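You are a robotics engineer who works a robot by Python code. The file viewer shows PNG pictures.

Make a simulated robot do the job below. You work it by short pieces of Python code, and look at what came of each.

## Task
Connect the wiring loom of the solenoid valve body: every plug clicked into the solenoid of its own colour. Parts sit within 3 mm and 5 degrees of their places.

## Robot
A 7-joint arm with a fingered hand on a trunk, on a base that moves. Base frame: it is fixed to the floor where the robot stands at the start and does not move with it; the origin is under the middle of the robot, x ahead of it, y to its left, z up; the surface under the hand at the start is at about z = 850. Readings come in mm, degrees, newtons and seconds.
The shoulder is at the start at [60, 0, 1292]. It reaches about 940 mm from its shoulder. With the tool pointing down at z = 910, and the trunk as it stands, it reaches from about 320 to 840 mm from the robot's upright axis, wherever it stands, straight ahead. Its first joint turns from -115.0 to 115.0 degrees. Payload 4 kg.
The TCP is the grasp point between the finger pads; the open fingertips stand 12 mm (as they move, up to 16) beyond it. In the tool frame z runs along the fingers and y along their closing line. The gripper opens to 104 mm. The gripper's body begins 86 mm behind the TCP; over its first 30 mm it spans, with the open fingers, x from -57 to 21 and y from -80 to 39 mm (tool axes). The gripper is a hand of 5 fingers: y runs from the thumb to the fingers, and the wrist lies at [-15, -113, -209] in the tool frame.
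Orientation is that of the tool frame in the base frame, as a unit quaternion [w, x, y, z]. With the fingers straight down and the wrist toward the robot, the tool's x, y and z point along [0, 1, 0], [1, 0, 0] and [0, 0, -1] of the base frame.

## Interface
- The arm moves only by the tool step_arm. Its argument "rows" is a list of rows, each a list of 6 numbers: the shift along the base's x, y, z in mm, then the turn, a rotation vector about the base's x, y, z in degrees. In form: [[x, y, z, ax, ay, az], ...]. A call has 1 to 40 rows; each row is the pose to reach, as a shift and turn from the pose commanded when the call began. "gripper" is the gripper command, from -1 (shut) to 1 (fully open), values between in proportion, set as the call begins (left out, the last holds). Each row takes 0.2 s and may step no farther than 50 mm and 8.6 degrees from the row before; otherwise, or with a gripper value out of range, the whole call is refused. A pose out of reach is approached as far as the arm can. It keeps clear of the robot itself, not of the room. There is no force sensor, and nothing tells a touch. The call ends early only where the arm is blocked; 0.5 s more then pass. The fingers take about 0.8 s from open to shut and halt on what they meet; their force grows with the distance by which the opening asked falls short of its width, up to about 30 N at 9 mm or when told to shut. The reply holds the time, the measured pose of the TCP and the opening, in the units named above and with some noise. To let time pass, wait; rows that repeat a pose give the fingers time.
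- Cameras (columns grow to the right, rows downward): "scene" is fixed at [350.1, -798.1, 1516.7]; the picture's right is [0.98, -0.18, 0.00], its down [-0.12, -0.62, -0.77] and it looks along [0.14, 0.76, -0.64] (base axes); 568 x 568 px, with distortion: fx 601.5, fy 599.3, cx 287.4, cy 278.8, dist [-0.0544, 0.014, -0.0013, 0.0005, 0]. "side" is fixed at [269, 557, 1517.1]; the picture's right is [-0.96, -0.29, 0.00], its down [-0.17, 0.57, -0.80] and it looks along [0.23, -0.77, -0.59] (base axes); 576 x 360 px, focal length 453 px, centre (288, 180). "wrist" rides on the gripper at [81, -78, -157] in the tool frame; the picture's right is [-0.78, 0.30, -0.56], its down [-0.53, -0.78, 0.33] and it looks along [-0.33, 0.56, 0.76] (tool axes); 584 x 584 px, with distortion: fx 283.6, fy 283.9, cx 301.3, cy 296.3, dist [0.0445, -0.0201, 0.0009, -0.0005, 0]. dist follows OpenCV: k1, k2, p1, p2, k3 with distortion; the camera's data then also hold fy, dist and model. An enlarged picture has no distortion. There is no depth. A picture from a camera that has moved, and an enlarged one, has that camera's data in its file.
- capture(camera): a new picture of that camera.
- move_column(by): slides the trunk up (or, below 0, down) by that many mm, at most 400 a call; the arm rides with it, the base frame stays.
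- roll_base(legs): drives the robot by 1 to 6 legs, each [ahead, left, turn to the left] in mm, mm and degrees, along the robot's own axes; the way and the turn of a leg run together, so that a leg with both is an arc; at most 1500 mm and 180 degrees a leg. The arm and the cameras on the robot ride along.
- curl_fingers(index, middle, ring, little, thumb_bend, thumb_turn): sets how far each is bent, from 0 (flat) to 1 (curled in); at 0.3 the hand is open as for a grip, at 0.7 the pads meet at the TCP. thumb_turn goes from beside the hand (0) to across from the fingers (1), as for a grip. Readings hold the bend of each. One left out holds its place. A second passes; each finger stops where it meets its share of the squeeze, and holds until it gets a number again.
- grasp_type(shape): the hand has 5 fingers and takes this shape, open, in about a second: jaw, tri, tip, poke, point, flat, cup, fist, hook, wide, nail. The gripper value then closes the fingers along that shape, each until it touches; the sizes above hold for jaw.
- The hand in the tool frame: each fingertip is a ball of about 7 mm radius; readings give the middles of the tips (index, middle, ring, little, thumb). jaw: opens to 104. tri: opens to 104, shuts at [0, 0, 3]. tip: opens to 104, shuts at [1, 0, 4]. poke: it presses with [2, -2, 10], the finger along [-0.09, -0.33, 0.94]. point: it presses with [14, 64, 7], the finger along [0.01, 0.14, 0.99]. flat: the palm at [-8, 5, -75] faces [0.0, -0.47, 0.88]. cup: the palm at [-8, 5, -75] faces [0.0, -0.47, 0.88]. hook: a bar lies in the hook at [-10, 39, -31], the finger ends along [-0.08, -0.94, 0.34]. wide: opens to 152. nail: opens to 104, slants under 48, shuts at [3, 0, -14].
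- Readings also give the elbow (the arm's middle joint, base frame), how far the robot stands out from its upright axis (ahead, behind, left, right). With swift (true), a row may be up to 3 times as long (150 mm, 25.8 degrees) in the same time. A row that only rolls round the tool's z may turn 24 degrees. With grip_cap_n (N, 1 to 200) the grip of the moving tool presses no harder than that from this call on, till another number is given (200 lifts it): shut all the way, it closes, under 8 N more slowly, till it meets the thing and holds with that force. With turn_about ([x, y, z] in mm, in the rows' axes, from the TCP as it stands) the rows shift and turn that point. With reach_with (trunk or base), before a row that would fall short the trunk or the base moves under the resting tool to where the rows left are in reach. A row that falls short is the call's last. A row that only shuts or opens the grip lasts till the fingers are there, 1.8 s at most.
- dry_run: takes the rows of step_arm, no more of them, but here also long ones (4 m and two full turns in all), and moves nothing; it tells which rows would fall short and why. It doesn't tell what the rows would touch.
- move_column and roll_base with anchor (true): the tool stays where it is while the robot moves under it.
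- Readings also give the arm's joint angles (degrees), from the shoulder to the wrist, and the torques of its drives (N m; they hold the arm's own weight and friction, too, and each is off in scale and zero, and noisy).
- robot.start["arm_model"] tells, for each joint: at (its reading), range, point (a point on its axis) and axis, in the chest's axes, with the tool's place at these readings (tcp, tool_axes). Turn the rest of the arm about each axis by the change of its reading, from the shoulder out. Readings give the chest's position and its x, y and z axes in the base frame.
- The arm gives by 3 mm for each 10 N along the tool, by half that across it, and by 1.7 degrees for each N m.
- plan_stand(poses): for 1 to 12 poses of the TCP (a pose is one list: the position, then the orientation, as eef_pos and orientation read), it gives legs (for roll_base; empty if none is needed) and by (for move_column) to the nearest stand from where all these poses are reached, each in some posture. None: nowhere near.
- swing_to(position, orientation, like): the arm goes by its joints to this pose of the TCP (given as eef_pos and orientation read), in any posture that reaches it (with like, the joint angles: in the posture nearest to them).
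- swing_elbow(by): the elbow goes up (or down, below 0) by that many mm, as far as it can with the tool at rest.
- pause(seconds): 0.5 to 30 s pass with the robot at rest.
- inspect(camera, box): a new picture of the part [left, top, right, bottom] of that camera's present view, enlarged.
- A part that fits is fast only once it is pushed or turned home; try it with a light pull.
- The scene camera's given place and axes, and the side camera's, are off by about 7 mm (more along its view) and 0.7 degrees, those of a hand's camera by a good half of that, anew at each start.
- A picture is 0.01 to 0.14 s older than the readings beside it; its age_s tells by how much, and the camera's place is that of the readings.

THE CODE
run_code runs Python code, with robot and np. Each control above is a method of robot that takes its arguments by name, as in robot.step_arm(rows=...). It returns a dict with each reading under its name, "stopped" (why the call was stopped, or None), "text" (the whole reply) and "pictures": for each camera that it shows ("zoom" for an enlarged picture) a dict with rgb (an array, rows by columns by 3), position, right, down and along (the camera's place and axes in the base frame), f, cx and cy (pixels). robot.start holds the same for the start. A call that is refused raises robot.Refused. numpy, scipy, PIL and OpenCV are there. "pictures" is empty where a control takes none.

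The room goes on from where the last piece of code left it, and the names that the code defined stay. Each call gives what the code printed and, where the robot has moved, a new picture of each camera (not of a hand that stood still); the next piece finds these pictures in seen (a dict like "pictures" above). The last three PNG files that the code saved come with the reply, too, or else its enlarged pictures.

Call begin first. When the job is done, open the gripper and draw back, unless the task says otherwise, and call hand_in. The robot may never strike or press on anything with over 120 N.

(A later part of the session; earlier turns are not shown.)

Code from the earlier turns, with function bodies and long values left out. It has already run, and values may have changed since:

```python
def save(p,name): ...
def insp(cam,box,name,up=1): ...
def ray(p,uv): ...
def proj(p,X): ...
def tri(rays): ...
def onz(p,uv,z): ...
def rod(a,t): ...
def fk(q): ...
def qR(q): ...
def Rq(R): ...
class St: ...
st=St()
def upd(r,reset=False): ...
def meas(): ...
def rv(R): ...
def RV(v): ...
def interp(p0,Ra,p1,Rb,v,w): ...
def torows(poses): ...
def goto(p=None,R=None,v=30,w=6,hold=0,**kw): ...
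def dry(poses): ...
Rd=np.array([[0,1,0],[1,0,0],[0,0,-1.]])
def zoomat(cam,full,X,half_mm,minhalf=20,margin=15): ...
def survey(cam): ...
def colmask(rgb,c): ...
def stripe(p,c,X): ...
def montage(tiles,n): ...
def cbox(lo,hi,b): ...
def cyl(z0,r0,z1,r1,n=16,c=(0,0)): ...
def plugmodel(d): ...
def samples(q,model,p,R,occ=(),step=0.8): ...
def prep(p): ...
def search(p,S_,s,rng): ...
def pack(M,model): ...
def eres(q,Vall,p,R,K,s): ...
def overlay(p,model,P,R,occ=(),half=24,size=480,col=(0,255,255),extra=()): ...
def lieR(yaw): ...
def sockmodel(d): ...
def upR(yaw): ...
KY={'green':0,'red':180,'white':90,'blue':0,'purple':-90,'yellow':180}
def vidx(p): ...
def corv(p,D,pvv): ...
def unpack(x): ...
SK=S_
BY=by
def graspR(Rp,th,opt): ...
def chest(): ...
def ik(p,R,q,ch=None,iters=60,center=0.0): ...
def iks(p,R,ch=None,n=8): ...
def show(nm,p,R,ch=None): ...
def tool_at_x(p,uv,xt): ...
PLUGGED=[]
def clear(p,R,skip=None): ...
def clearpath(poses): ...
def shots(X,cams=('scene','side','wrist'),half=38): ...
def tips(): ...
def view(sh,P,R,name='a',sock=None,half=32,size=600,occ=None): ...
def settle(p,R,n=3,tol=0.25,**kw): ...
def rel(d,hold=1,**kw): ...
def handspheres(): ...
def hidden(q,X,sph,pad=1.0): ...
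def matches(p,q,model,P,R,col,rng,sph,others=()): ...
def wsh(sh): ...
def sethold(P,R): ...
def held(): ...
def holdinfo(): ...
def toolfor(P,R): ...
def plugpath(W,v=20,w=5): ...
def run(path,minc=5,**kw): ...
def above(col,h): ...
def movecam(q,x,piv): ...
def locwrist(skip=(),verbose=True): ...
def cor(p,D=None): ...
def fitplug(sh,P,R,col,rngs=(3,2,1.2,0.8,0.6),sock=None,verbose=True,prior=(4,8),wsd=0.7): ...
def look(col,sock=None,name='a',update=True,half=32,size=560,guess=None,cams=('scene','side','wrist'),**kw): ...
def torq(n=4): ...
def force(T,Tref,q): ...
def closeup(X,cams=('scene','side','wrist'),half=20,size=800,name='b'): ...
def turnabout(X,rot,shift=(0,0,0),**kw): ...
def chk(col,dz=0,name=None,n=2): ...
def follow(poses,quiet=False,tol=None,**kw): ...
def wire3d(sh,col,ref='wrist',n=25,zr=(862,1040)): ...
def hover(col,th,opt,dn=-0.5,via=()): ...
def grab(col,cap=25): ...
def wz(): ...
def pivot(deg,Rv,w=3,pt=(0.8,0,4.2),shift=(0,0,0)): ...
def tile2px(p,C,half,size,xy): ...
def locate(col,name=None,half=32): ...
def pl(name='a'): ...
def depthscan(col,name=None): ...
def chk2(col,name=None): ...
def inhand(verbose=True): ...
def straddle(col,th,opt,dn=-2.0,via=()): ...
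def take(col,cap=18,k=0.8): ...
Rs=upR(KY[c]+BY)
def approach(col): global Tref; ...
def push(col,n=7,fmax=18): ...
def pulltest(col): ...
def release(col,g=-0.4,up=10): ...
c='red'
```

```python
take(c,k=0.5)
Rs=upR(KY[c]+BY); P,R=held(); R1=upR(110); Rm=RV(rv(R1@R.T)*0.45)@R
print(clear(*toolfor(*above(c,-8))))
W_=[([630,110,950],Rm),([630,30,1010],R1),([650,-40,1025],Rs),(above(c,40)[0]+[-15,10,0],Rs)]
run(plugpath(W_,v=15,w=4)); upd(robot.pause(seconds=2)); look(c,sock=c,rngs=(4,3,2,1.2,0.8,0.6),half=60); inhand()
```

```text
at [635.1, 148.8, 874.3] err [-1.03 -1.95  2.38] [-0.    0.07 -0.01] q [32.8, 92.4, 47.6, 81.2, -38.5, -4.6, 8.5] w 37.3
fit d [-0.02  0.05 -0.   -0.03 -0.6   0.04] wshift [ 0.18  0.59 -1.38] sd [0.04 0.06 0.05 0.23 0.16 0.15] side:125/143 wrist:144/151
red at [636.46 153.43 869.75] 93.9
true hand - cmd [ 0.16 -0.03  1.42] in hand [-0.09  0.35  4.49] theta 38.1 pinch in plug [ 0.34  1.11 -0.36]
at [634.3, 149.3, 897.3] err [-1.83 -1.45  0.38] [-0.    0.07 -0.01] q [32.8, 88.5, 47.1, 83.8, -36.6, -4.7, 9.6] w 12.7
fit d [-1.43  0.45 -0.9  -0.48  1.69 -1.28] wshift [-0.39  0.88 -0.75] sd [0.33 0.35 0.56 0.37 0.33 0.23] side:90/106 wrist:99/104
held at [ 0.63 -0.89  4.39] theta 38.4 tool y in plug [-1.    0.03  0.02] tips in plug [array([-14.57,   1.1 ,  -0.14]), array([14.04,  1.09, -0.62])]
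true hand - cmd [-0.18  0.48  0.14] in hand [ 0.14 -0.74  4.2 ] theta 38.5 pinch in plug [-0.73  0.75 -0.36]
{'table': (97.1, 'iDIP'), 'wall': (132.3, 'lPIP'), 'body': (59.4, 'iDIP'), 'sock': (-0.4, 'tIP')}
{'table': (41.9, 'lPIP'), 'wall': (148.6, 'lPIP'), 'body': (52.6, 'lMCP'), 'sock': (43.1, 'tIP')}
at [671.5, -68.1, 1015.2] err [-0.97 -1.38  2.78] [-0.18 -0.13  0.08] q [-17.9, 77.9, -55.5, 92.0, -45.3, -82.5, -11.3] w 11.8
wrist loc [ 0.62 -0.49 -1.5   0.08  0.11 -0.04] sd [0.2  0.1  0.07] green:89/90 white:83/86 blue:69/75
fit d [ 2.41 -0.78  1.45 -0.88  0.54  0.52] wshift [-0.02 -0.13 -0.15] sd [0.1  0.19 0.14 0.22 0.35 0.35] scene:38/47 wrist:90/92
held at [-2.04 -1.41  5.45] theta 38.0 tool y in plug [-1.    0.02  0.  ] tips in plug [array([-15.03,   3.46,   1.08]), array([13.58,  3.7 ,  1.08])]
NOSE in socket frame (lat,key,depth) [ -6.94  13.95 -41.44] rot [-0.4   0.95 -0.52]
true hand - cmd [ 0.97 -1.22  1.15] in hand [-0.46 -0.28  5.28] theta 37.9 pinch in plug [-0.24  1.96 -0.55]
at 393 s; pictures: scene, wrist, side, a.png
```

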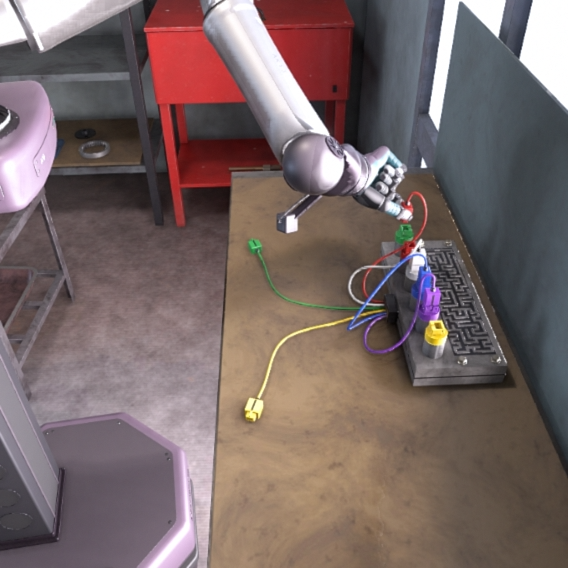

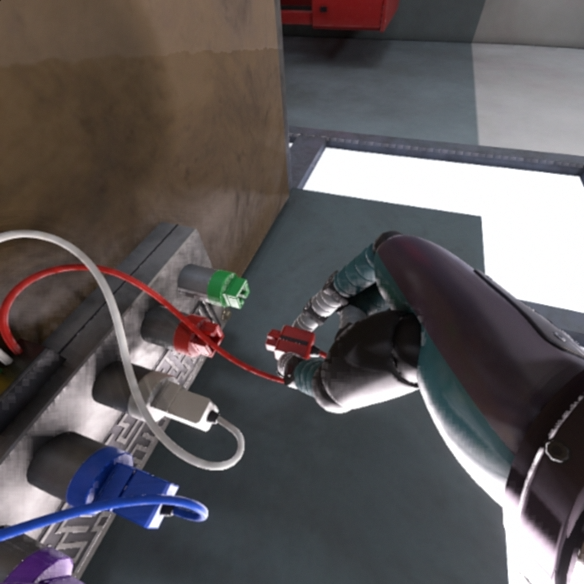

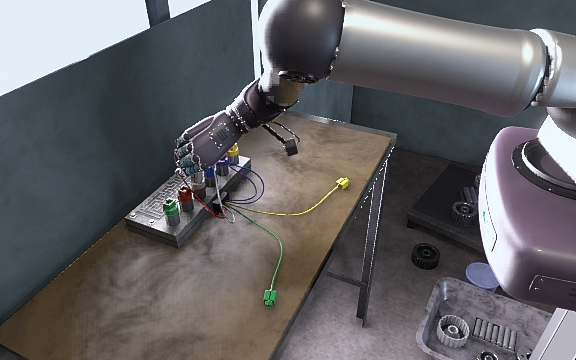

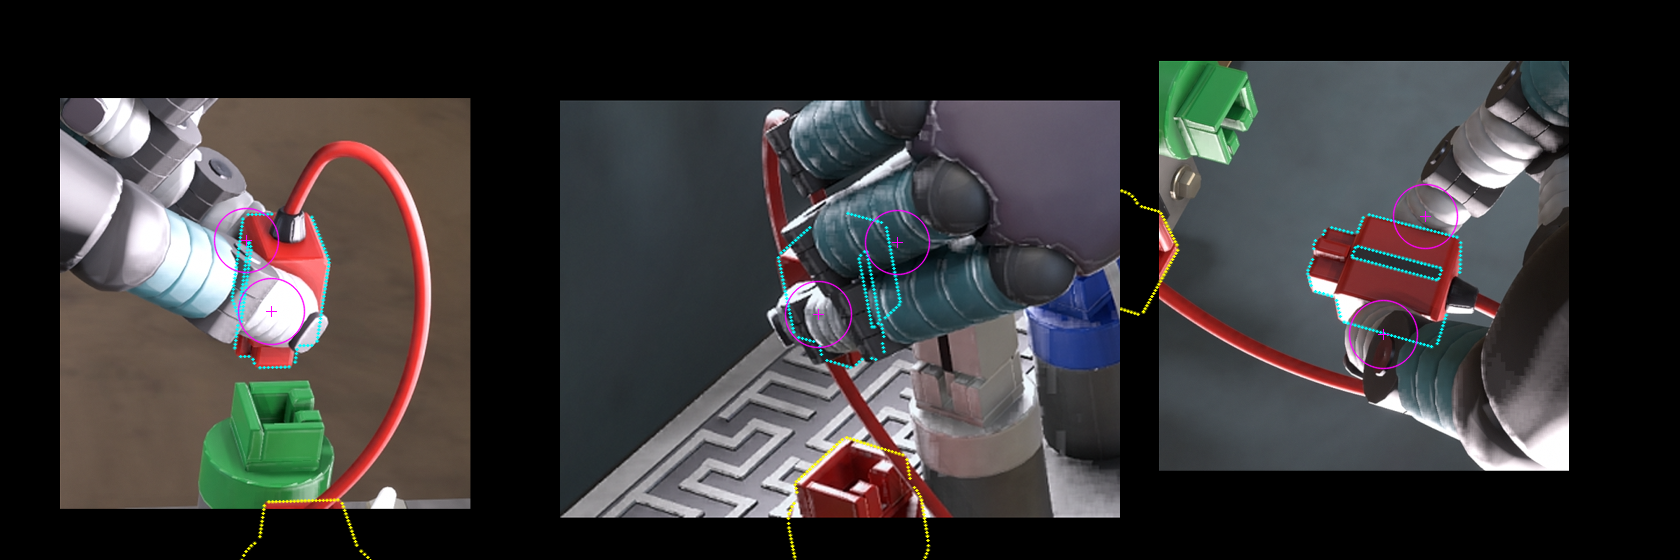

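```python
run(plugpath([(above(c,30)[0]+[0,-3,0],Rs),above(c,15)],v=5,w=2)); upd(robot.pause(seconds=1.5)); look(c,sock=c,name=None)
sh=closeup(SK[c]+[0,0,12],half=45,size=600)
```

```text
{'table': (119.0, 'iDIP'), 'wall': (134.6, 'lPIP'), 'body': (81.3, 'iDIP'), 'sock': (12.2, 'tIP')}
at [682.6, -76.6, 986.8] err [-2.46 -0.68  0.84] [-0.29  0.47  0.08] q [-14.8, 81.3, -53.2, 87.1, -43.6, -81.4, -11.5] w 12.3
wrist loc [ 1.81 -0.01 -0.71  0.05  0.03 -0.05] sd [0.14 0.05 0.04] green:74/77 white:85/91 blue:67/69
fit d [-0.66 -0.41 -0.78 -0.    0.39 -0.37] wshift [ 0.07 -0.14 -0.15] sd [0.1  0.17 0.14 0.21 0.31 0.33] scene:31/48 wrist:89/91
held at [-1.06 -1.9   5.45] theta 37.6 tool y in plug [-1.    0.03  0.  ] tips in plug [array([-15.52,   2.97,   0.31]), array([13.1 ,  3.03,  0.34])]
NOSE in socket frame (lat,key,depth) [  0.52   0.72 -14.21] rot [-0.39  0.06  0.37]
at 397 s; pictures: scene, wrist, side, b.png
```

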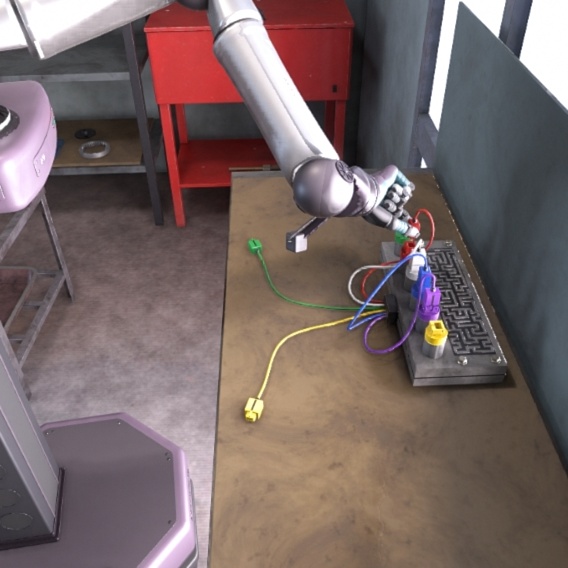

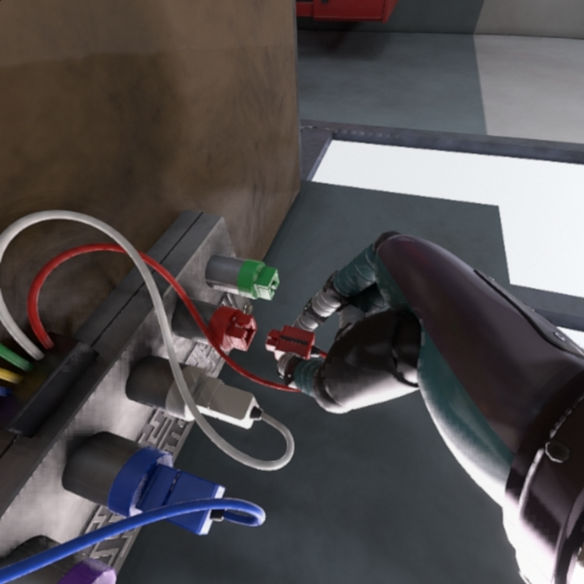

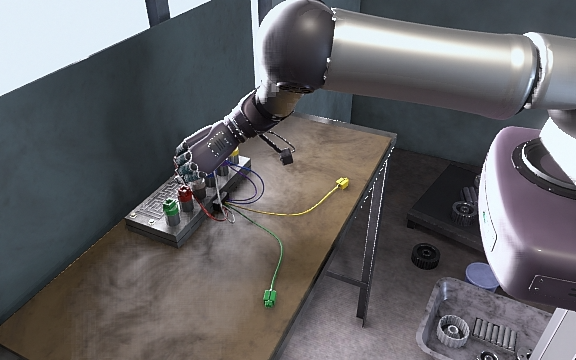

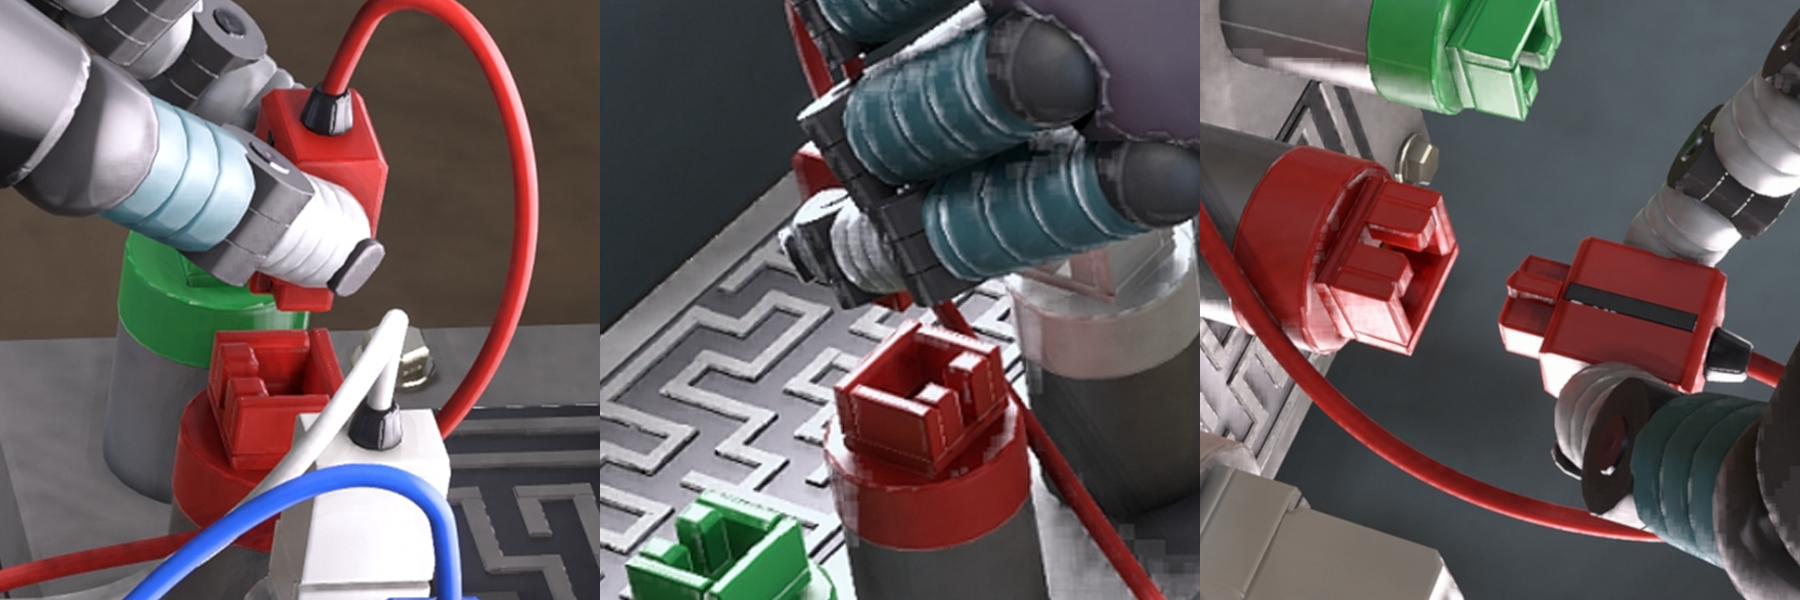

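```python
approach(c); st.tol=16
if np.linalg.norm(st.tipp[:2])<1.3:
    follow(plugpath([above(c,-3.5)],v=2)); chk2(c)
    goto(st.p+[0,0,-2.5],v=1.5,hold=1,quiet=True); chk2(c)
sh=closeup(SK[c]+[0,0,8],cams=('scene','wrist'),half=24)
```

```text
{'table': (107.7, 'iDIP'), 'wall': (135.0, 'lPIP'), 'body': (70.0, 'iDIP'), 'sock': (3.9, 'tIP')}
at [684.2, -76.5, 975.6] err [-1.48 -0.96  0.89] [ 0.01 -0.03  0.01] q [-14.1, 82.8, -52.1, 86.2, -42.2, -81.7, -13.2] w 12.3
wrist loc [ 1.38 -1.29 -0.42  0.09  0.04 -0.  ] sd [0.12 0.04 0.04] green:66/70 white:77/81 blue:57/66
fit d [-0.79  0.25  0.2   0.29 -0.66 -0.27] wshift [-0.03  0.03  0.03] sd [0.12 0.17 0.13 0.25 0.56 0.34] scene:24/33 wrist:83/85
held at [-0.72 -1.75  4.69] theta 38.3 tool y in plug [-1.    0.03  0.01] tips in plug [array([-15.4 ,   2.23,   0.6 ]), array([13.26,  2.16,  0.41])]
NOSE in socket frame (lat,key,depth) [-0.26  0.63 -3.14] rot [ 0.61 -0.39  0.27]
at [686.8, -77.2, 970.0] err [ 0.32 -1.41  1.94] [-0.08 -0.26 -0.2 ] q [-14.0, 83.4, -52.0, 85.2, -42.4, -80.8, -12.9] w 12.6
F(lat,key,down) [-0.08 -0.55 -4.41]   red nose [-0.41 -0.59  1.86] rot [-1.79  0.93 -1.21] inliers 108
F(lat,key,down) [ 0.48  0.07 -7.29]   red nose [-0.4  -0.52  2.32] rot [-2.71  1.12 -1.2 ] inliers 106
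at 405 s; pictures: scene, wrist, side, a.png, b.png
```

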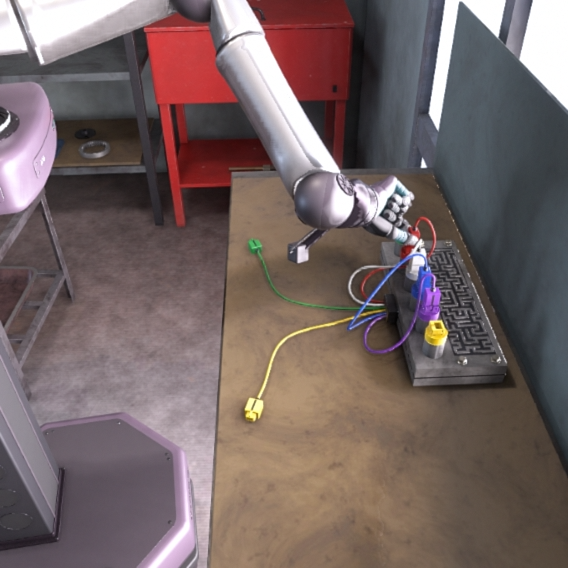

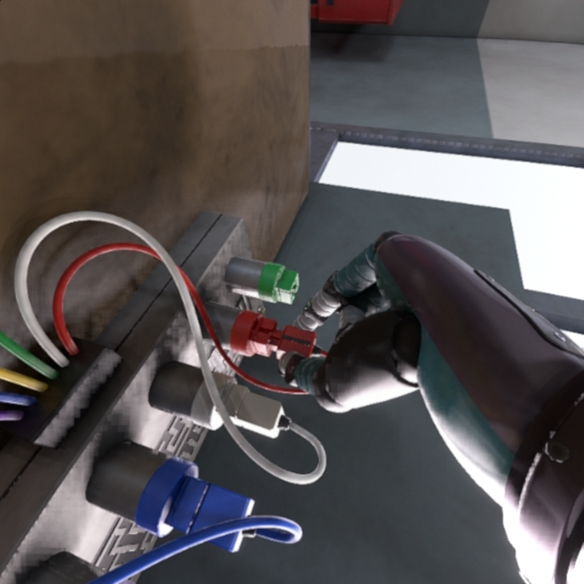

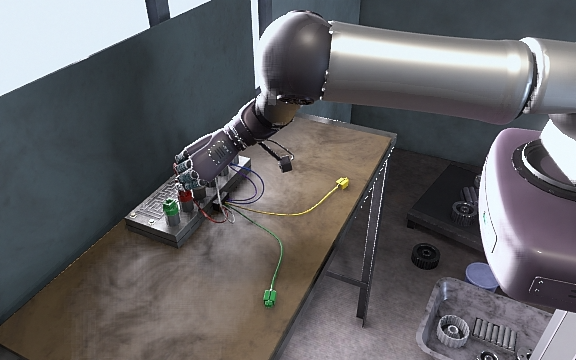

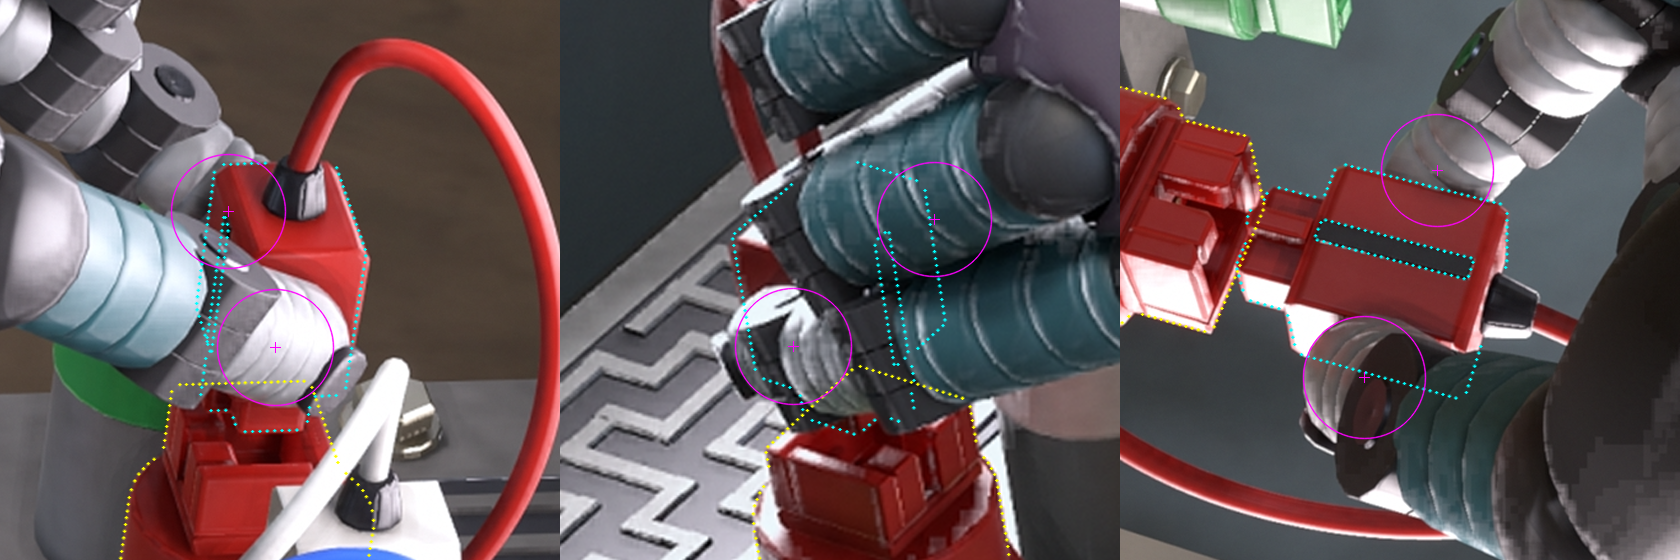

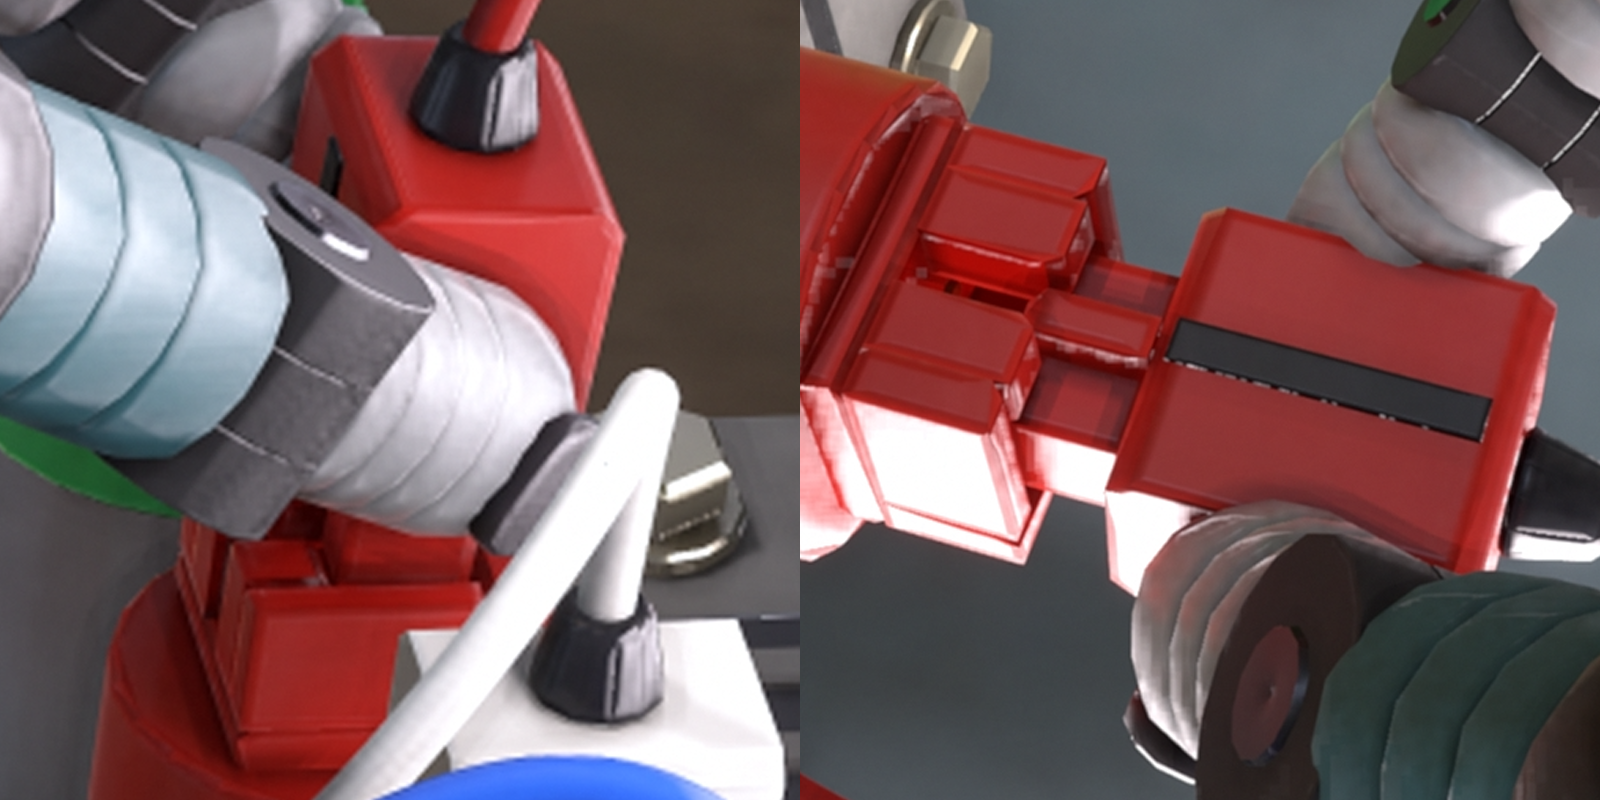

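```python
push(c,7); sh=closeup(SK[c]+[0,0,8],cams=('scene','wrist'),half=24)
```

```text
F(lat,key,down) [ 0.25 -0.57 -9.07]   red nose [-0.53 -0.49  3.16] rot [-2.28  1.67 -1.93] inliers 109
F(lat,key,down) [  0.68   0.14 -11.95]   red nose [-0.6  -0.57  3.84] rot [-2.04  2.08 -2.55] inliers 111
F(lat,key,down) [  0.22  -0.9  -10.16]   red nose [-0.5  -0.45  7.36] rot [-0.55 -1.93  0.37] inliers 103
F(lat,key,down) [  0.26  -0.53 -11.45]   red nose [-0.38 -0.4   7.9 ] rot [ 0.43 -0.99  0.25] inliers 99
F(lat,key,down) [  0.63   1.15 -14.89]   red nose [-0.4  -0.38  8.  ] rot [ 0.41 -0.9  -0.14] inliers 91
at 414 s; pictures: scene, wrist, side, b.png
```

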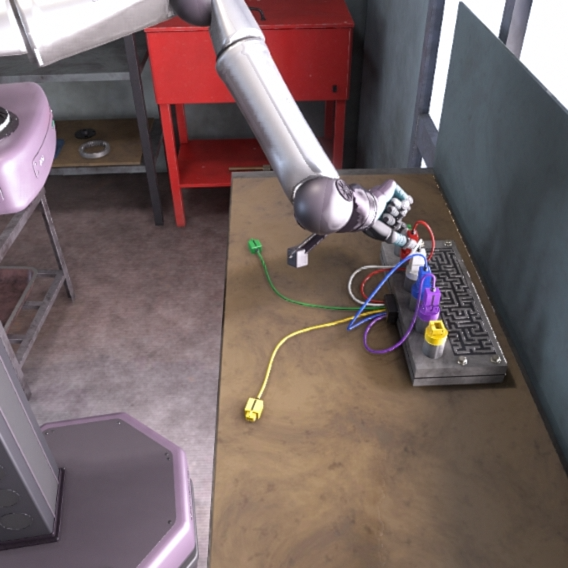

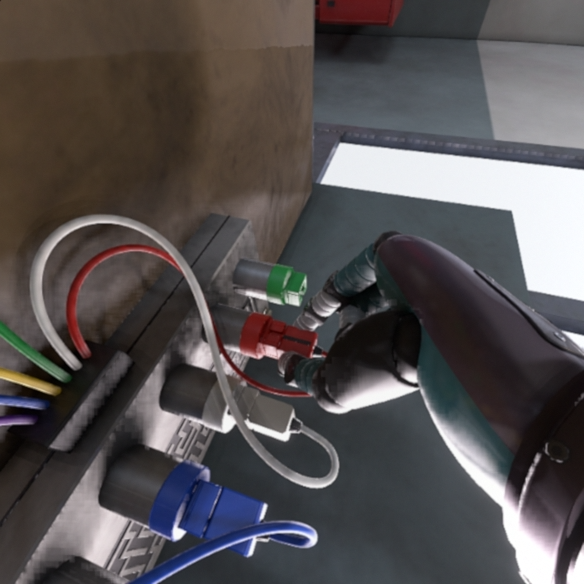

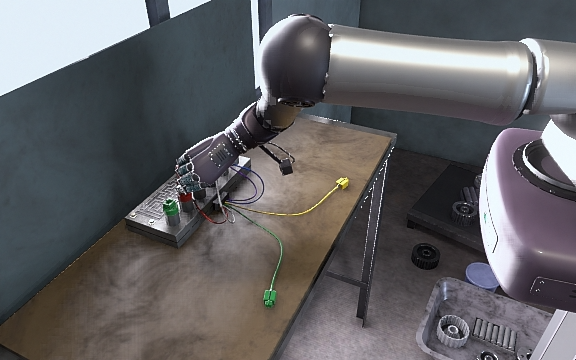

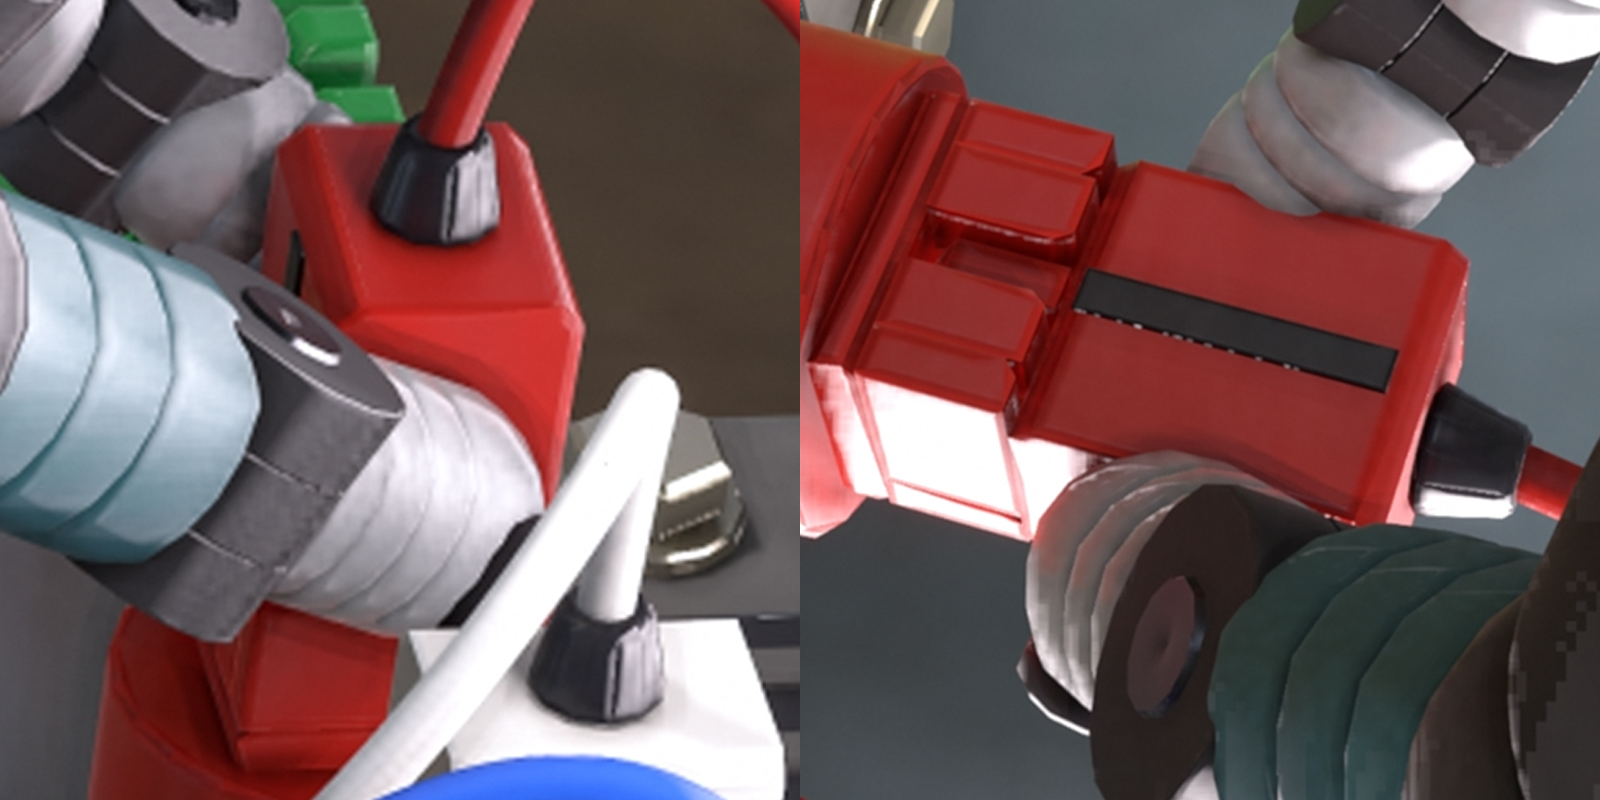

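```python
pulltest(c); goto(st.p+[0,0,-1.1],hold=1); release(c,g=-0.5)
c='yellow'; straddle(c,50,'A',dn=-1.0,via=[([540,-150,1090],RV([0,0,10])@Rd)])
```

```text
F(lat,key,down) [ 0.17 -1.84 -5.34]   red nose [-0.45 -0.35  7.93] rot [ 0.61 -1.16 -0.36] inliers 96
F(lat,key,down) [-0.34 -2.76  1.55]   red nose [-0.12 -0.28  7.78] rot [ 1.43 -1.21  1.25] inliers 80
F(lat,key,down) [-0.83  0.11  7.38]   red nose [-0.41 -0.66  7.61] rot [ 1.31 -2.94  1.13] inliers 83
F(lat,key,down) [-1.49 -0.04 -2.69]   red nose [0.09 0.73 7.59] rot [-2.23  0.81 -1.11] inliers 83
at [684.3, -77.7, 962.3] err [-2.15 -1.84  0.45] [-0.02 -0.11 -0.05] q [-13.9, 84.0, -52.1, 85.0, -42.1, -81.1, -12.8] w 12.1
at [631.6, -70.6, 1058.0] err [-1.87 -0.01  1.82] [-0.12  0.   -0.1 ] q [-20.3, 71.6, -59.1, 101.7, -49.2, -87.9, -12.4] w 25.5
   red nose [-0.06  0.2   7.67] rot [-1.14  0.85 -1.59] inliers 174
fit d [-0.12  0.13 -0.05 -0.07  0.09  0.52] wshift [0. 0. 0.] sd [0.02 0.05 0.04 0.21 0.17 0.14] scene:119/131 side:40/51
yellow at [ 399.11 -293.05  869.75] -115.5
{'table': (37.3, 'iDIP'), 'wall': (187.6, 'lPIP'), 'body': (149.0, 'iPIP'), 'sock': (97.8, 'iDIP')}
at [399.6, -290.8, 905.5] err [-0.95 -0.76  1.8 ] [ 0.27  0.09 -0.04] q [-40.7, 107.8, -58.7, 111.8, -21.1, -14.4, 73.3] w 34.8
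at grasp {'table': (7.3, 'iDIP'), 'wall': (324.0, 'iMCP'), 'body': (144.1, 'iMCP'), 'sock': (178.9, 'iMCP')}
at [398.2, -289.7, 877.7] err [-2.35  0.34  2.  ] [ 0.27  0.09 -0.04] q [-40.0, 110.0, -56.0, 108.4, -11.7, -12.2, 66.0] w 34.8
fit d [ 0.04 -0.03 -0.01  0.   -0.08 -0.23] wshift [-0.27 -0.58 -0.47] sd [0.03 0.06 0.05 0.17 0.15 0.14] scene:127/141 wrist:69/93
yellow at [ 399.15 -293.07  869.75] -115.8
true hand - cmd [-0.76 -1.39  1.32] in hand [4.43 0.16 6.04] theta 49.9 pinch in plug [-0.14  4.86  0.65]
at 439 s; pictures: scene, wrist, side, b.png, a.png
```

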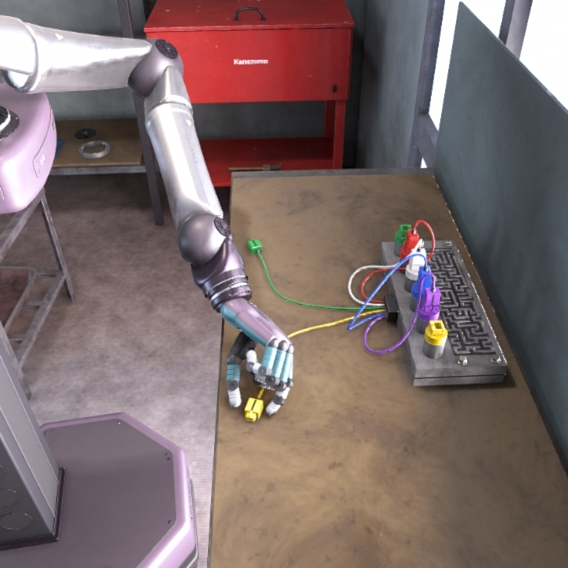

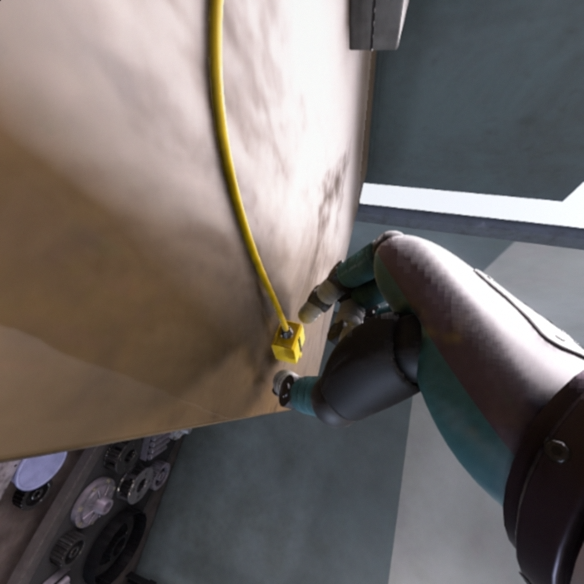

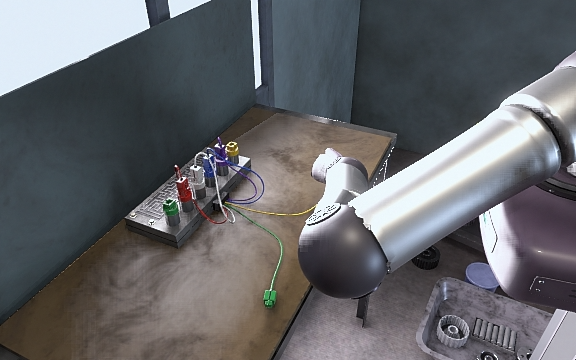

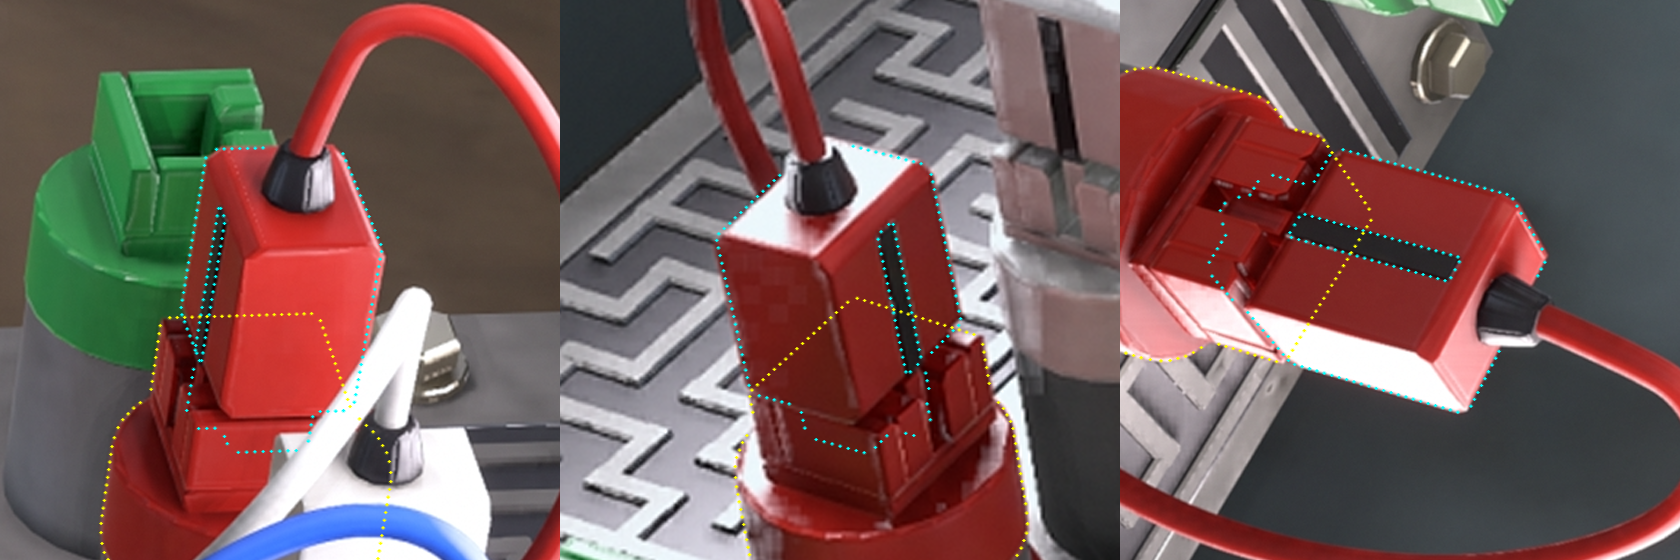

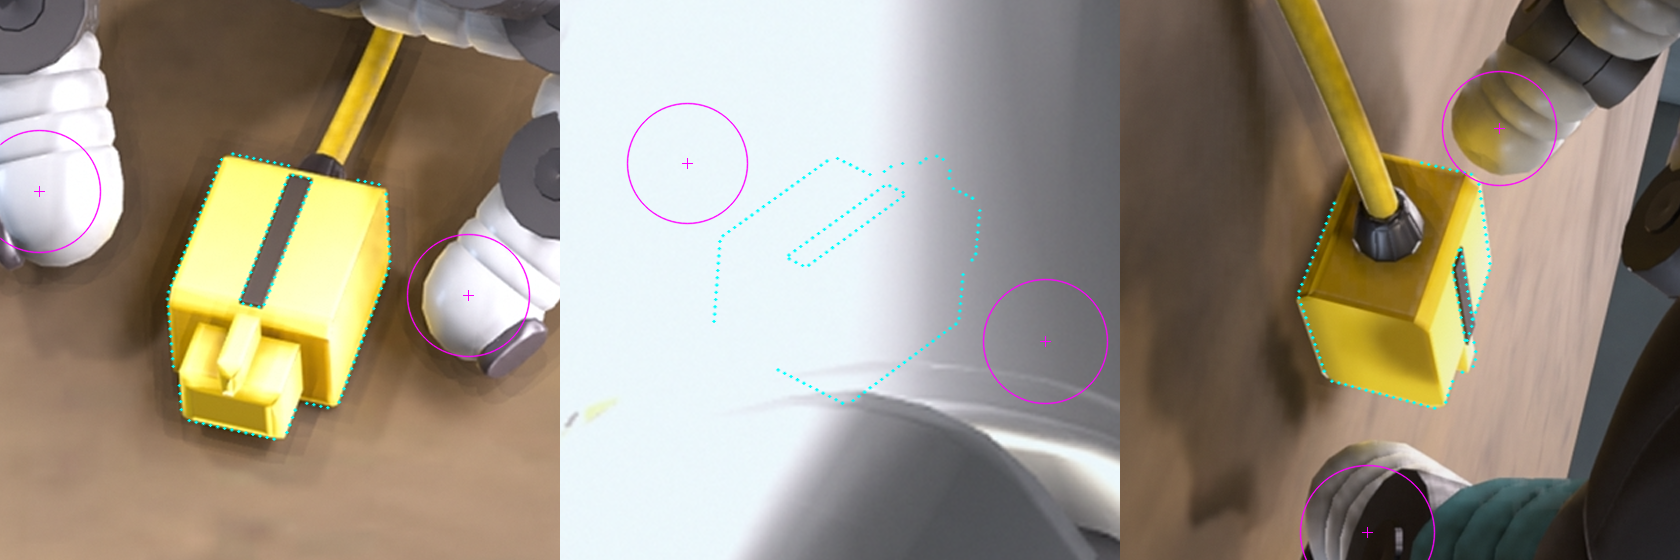

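```python
take(c,k=0.3)
Rs=upR(KY[c]+BY); P,R=held(); R1=upR(-140); Rm=RV(rv(R1@R.T)*0.4)@R
print(clear(*toolfor(*above(c,-8))))
W_=[([470,-290,915],R),([520,-290,940],Rm),([580,-290,975],R1)]
run(plugpath(W_,v=12,w=4)); upd(robot.pause(seconds=2)); look(c,rngs=(4,3,2,1.2,0.8,0.6)); inhand()
sh=closeup([610,-210,930],half=130,size=600)
```

```text
at [399.7, -289.5, 873.7] err [-1.69 -0.88  2.56] [ 0.27  0.09 -0.04] q [-39.8, 109.8, -55.5, 108.0, -8.9, -11.8, 63.1] w 34.8
fit d [-0.   -0.01 -0.01 -0.06 -0.09  0.02] wshift [ 0.06 -0.8  -1.37] sd [0.03 0.06 0.05 0.17 0.16 0.14] scene:127/141 wrist:66/89
yellow at [ 399.15 -293.08  869.75] -115.8
true hand - cmd [-1.19 -1.8   1.32] in hand [0.24 0.2  3.94] theta 49.9 pinch in plug [-0.2   0.31 -0.45]
at [399.7, -289.9, 896.1] err [-1.69 -1.28 -0.04] [ 0.27  0.09 -0.04] q [-39.4, 106.2, -56.6, 110.9, -10.7, -13.0, 61.5] w 11.3
fit d [-2.31  1.42 -1.08 -2.32  2.94 -0.09] wshift [ 0.71  0.66 -0.1 ] sd [0.06 0.48 0.57 0.36 0.35 0.24] scene:87/93 wrist:23/29
held at [-1.15 -2.78  5.24] theta 45.9 tool y in plug [ 1.01  0.02 -0.  ] tips in plug [array([13.34, -0.33, -2.88]), array([-14.23,   0.49,  -3.82])]
true hand - cmd [-0.22 -0.41 -0.2 ] in hand [-1.01 -2.76  4.74] theta 46.0 pinch in plug [ 2.77  0.03 -1.9 ]
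{'table': (95.3, 'lPIP'), 'wall': (131.5, 'iDIP'), 'body': (59.8, 'lPIP'), 'sock': (-0.5, 'tIP')}
{'table': (32.8, 'iDIP'), 'wall': (181.5, 'iDIP'), 'body': (72.8, 'iDIP'), 'sock': (77.0, 'iDIP')}
at [578.1, -296.5, 979.1] err [-1.37 -2.54 -0.57] [-0.06 -0.07  0.1 ] q [30.7, 63.3, -15.6, 95.8, -46.1, -45.7, 88.6] w 11.2
fit d [ 2.98 -1.61  1.71  7.37  1.07 -4.36] wshift [-0.06 -0.44  0.76] sd [0.33 0.77 0.51 0.94 1.21 0.52] side:8/9 wrist:32/40
held at [1.27 0.41 5.27] theta 46.2 tool y in plug [ 1.06 -0.11 -0.12] tips in plug [array([10.47,  0.24, -2.42]), array([-18.96,   3.42,   0.8 ])]
true hand - cmd [-0.9  -0.6   0.65] in hand [1.35 0.39 6.27] theta 47.9 pinch in plug [-0.53  2.98 -1.46]
at 457 s; pictures: scene, wrist, side, a.png, b.png
```

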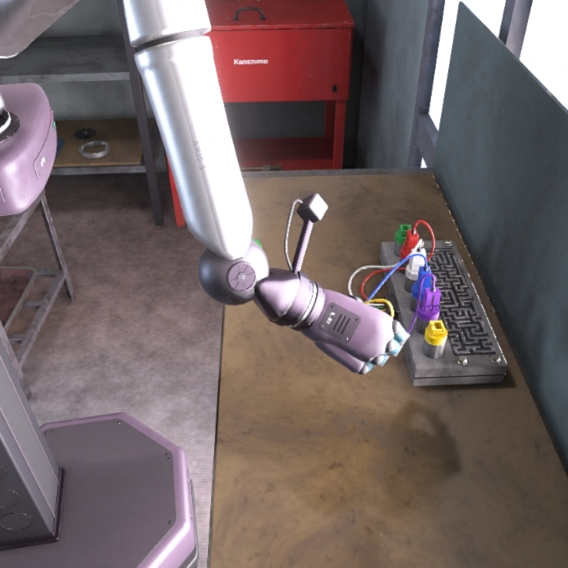

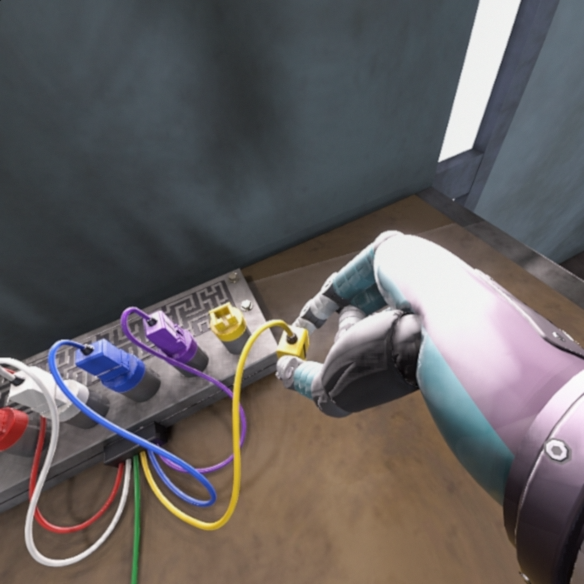

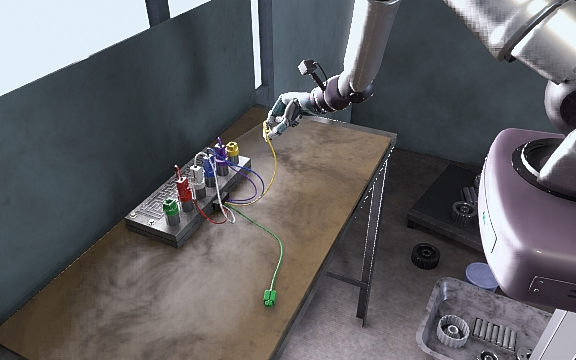

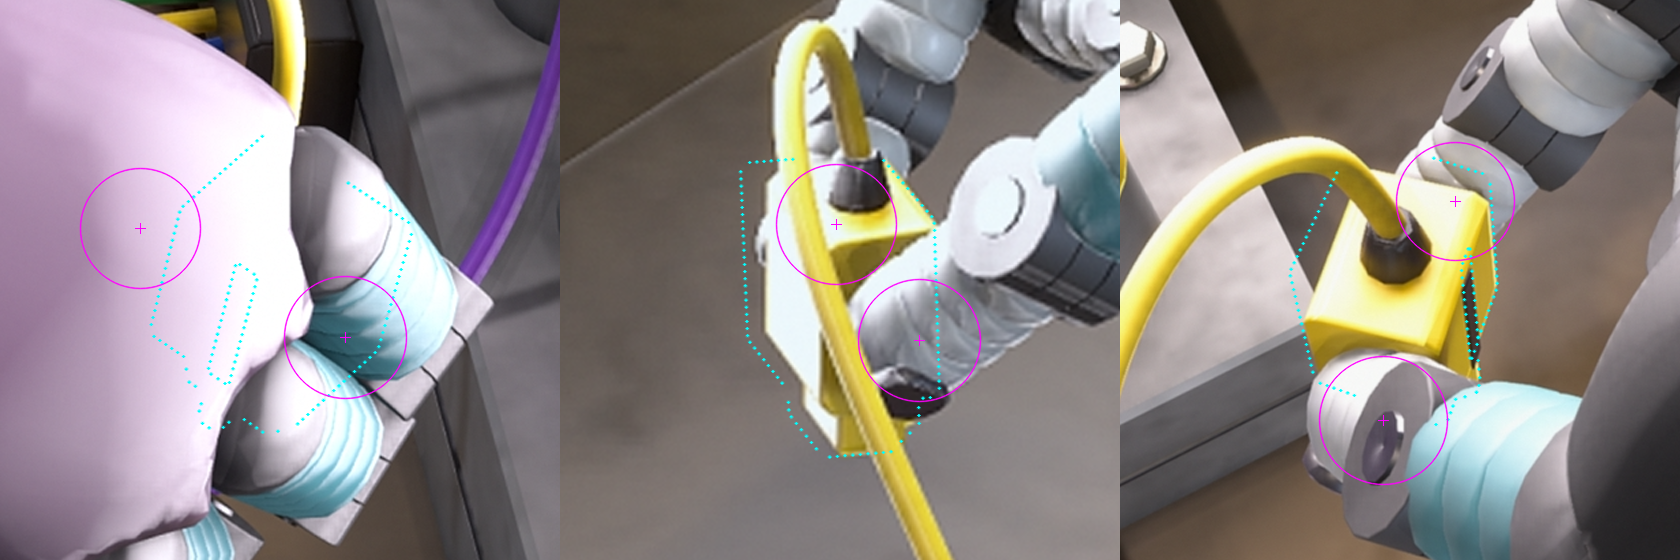

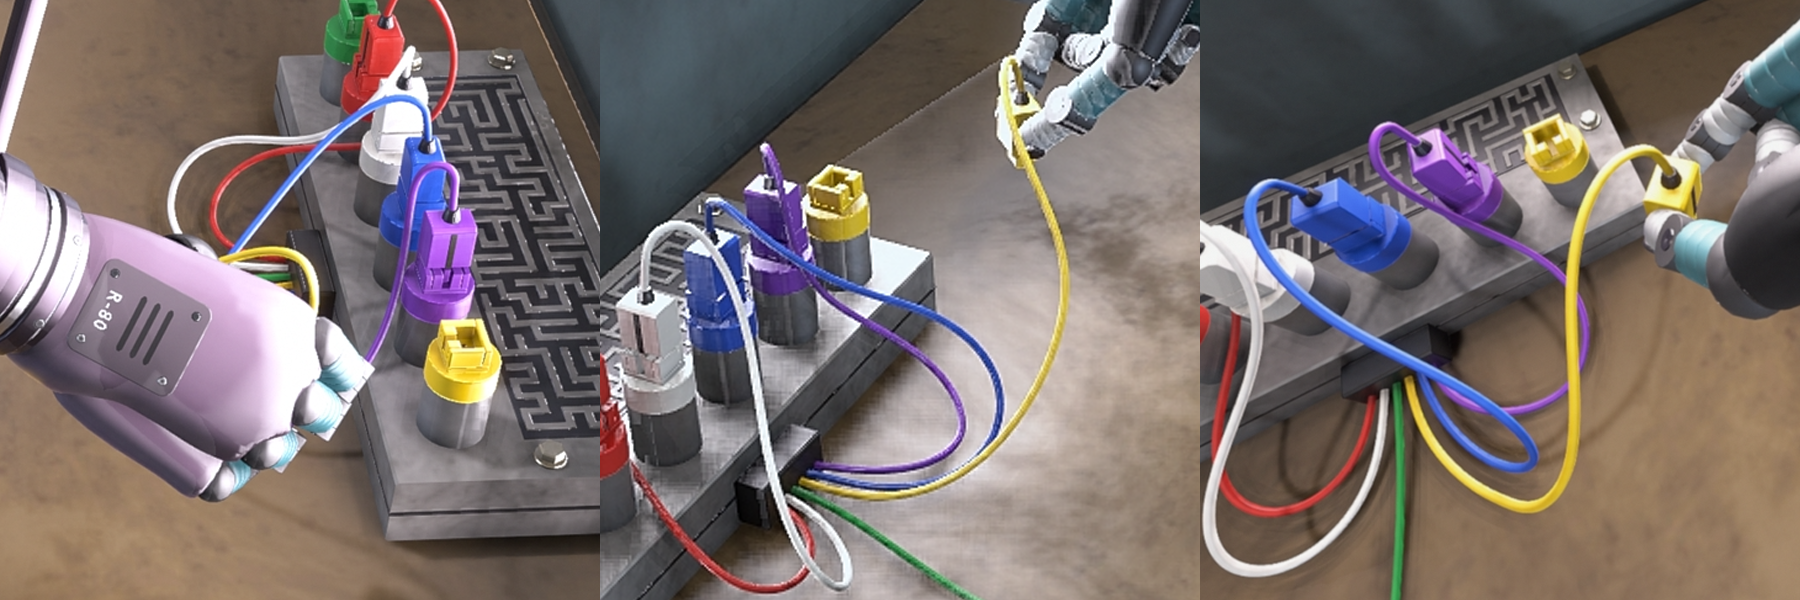

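```python
def orth(R):
    U,_,Vt=np.linalg.svd(R); return U@Vt
print(np.linalg.svd(st.R)[1],np.linalg.svd(st.hR)[1])
st.R=orth(st.R); st.hR=orth(st.hR); print('vs reading',rv(meas()[1]@st.R.T))
def sethold(P,R):
    st.R=orth(st.R); st.hP=st.R.T@(P-st.p); st.hR=orth(st.R.T@R)
def held(): return st.p+st.R@st.hP,orth(st.R@st.hR)
def toolfor(P,R):
    Rt=orth(R@st.hR.T); return P-Rt@st.hP,Rt
st.hP=np.array([0.5,-1.5,5.]); st.hR=graspR(np.eye(3),47,'A').T
look(c,rngs=(4,3,2,1.2,0.8,0.6)); inhand()
```

```text
[1.1  1.03 1.02] [1.27 1.08 1.04]
vs reading [-0.06 -0.07  0.1 ]
fit d [-0.89  0.62  0.58  1.69 -2.61 -0.96] wshift [ 0.83  0.34 -0.18] sd [0.28 0.76 0.51 0.68 0.63 0.48] side:11/12 wrist:32/35
held at [ 0.68 -2.54  4.36] theta 50.1 tool y in plug [ 1.   -0.02  0.01] tips in plug [array([12.94, -0.13, -0.85]), array([-14.75,   0.48,  -1.02])]
true hand - cmd [-0.01  0.18 -0.28] in hand [ 0.79 -2.39  4.08] theta 50.0 pinch in plug [ 2.41  0.78 -0.2 ]
at 457 s; pictures: a.png
```

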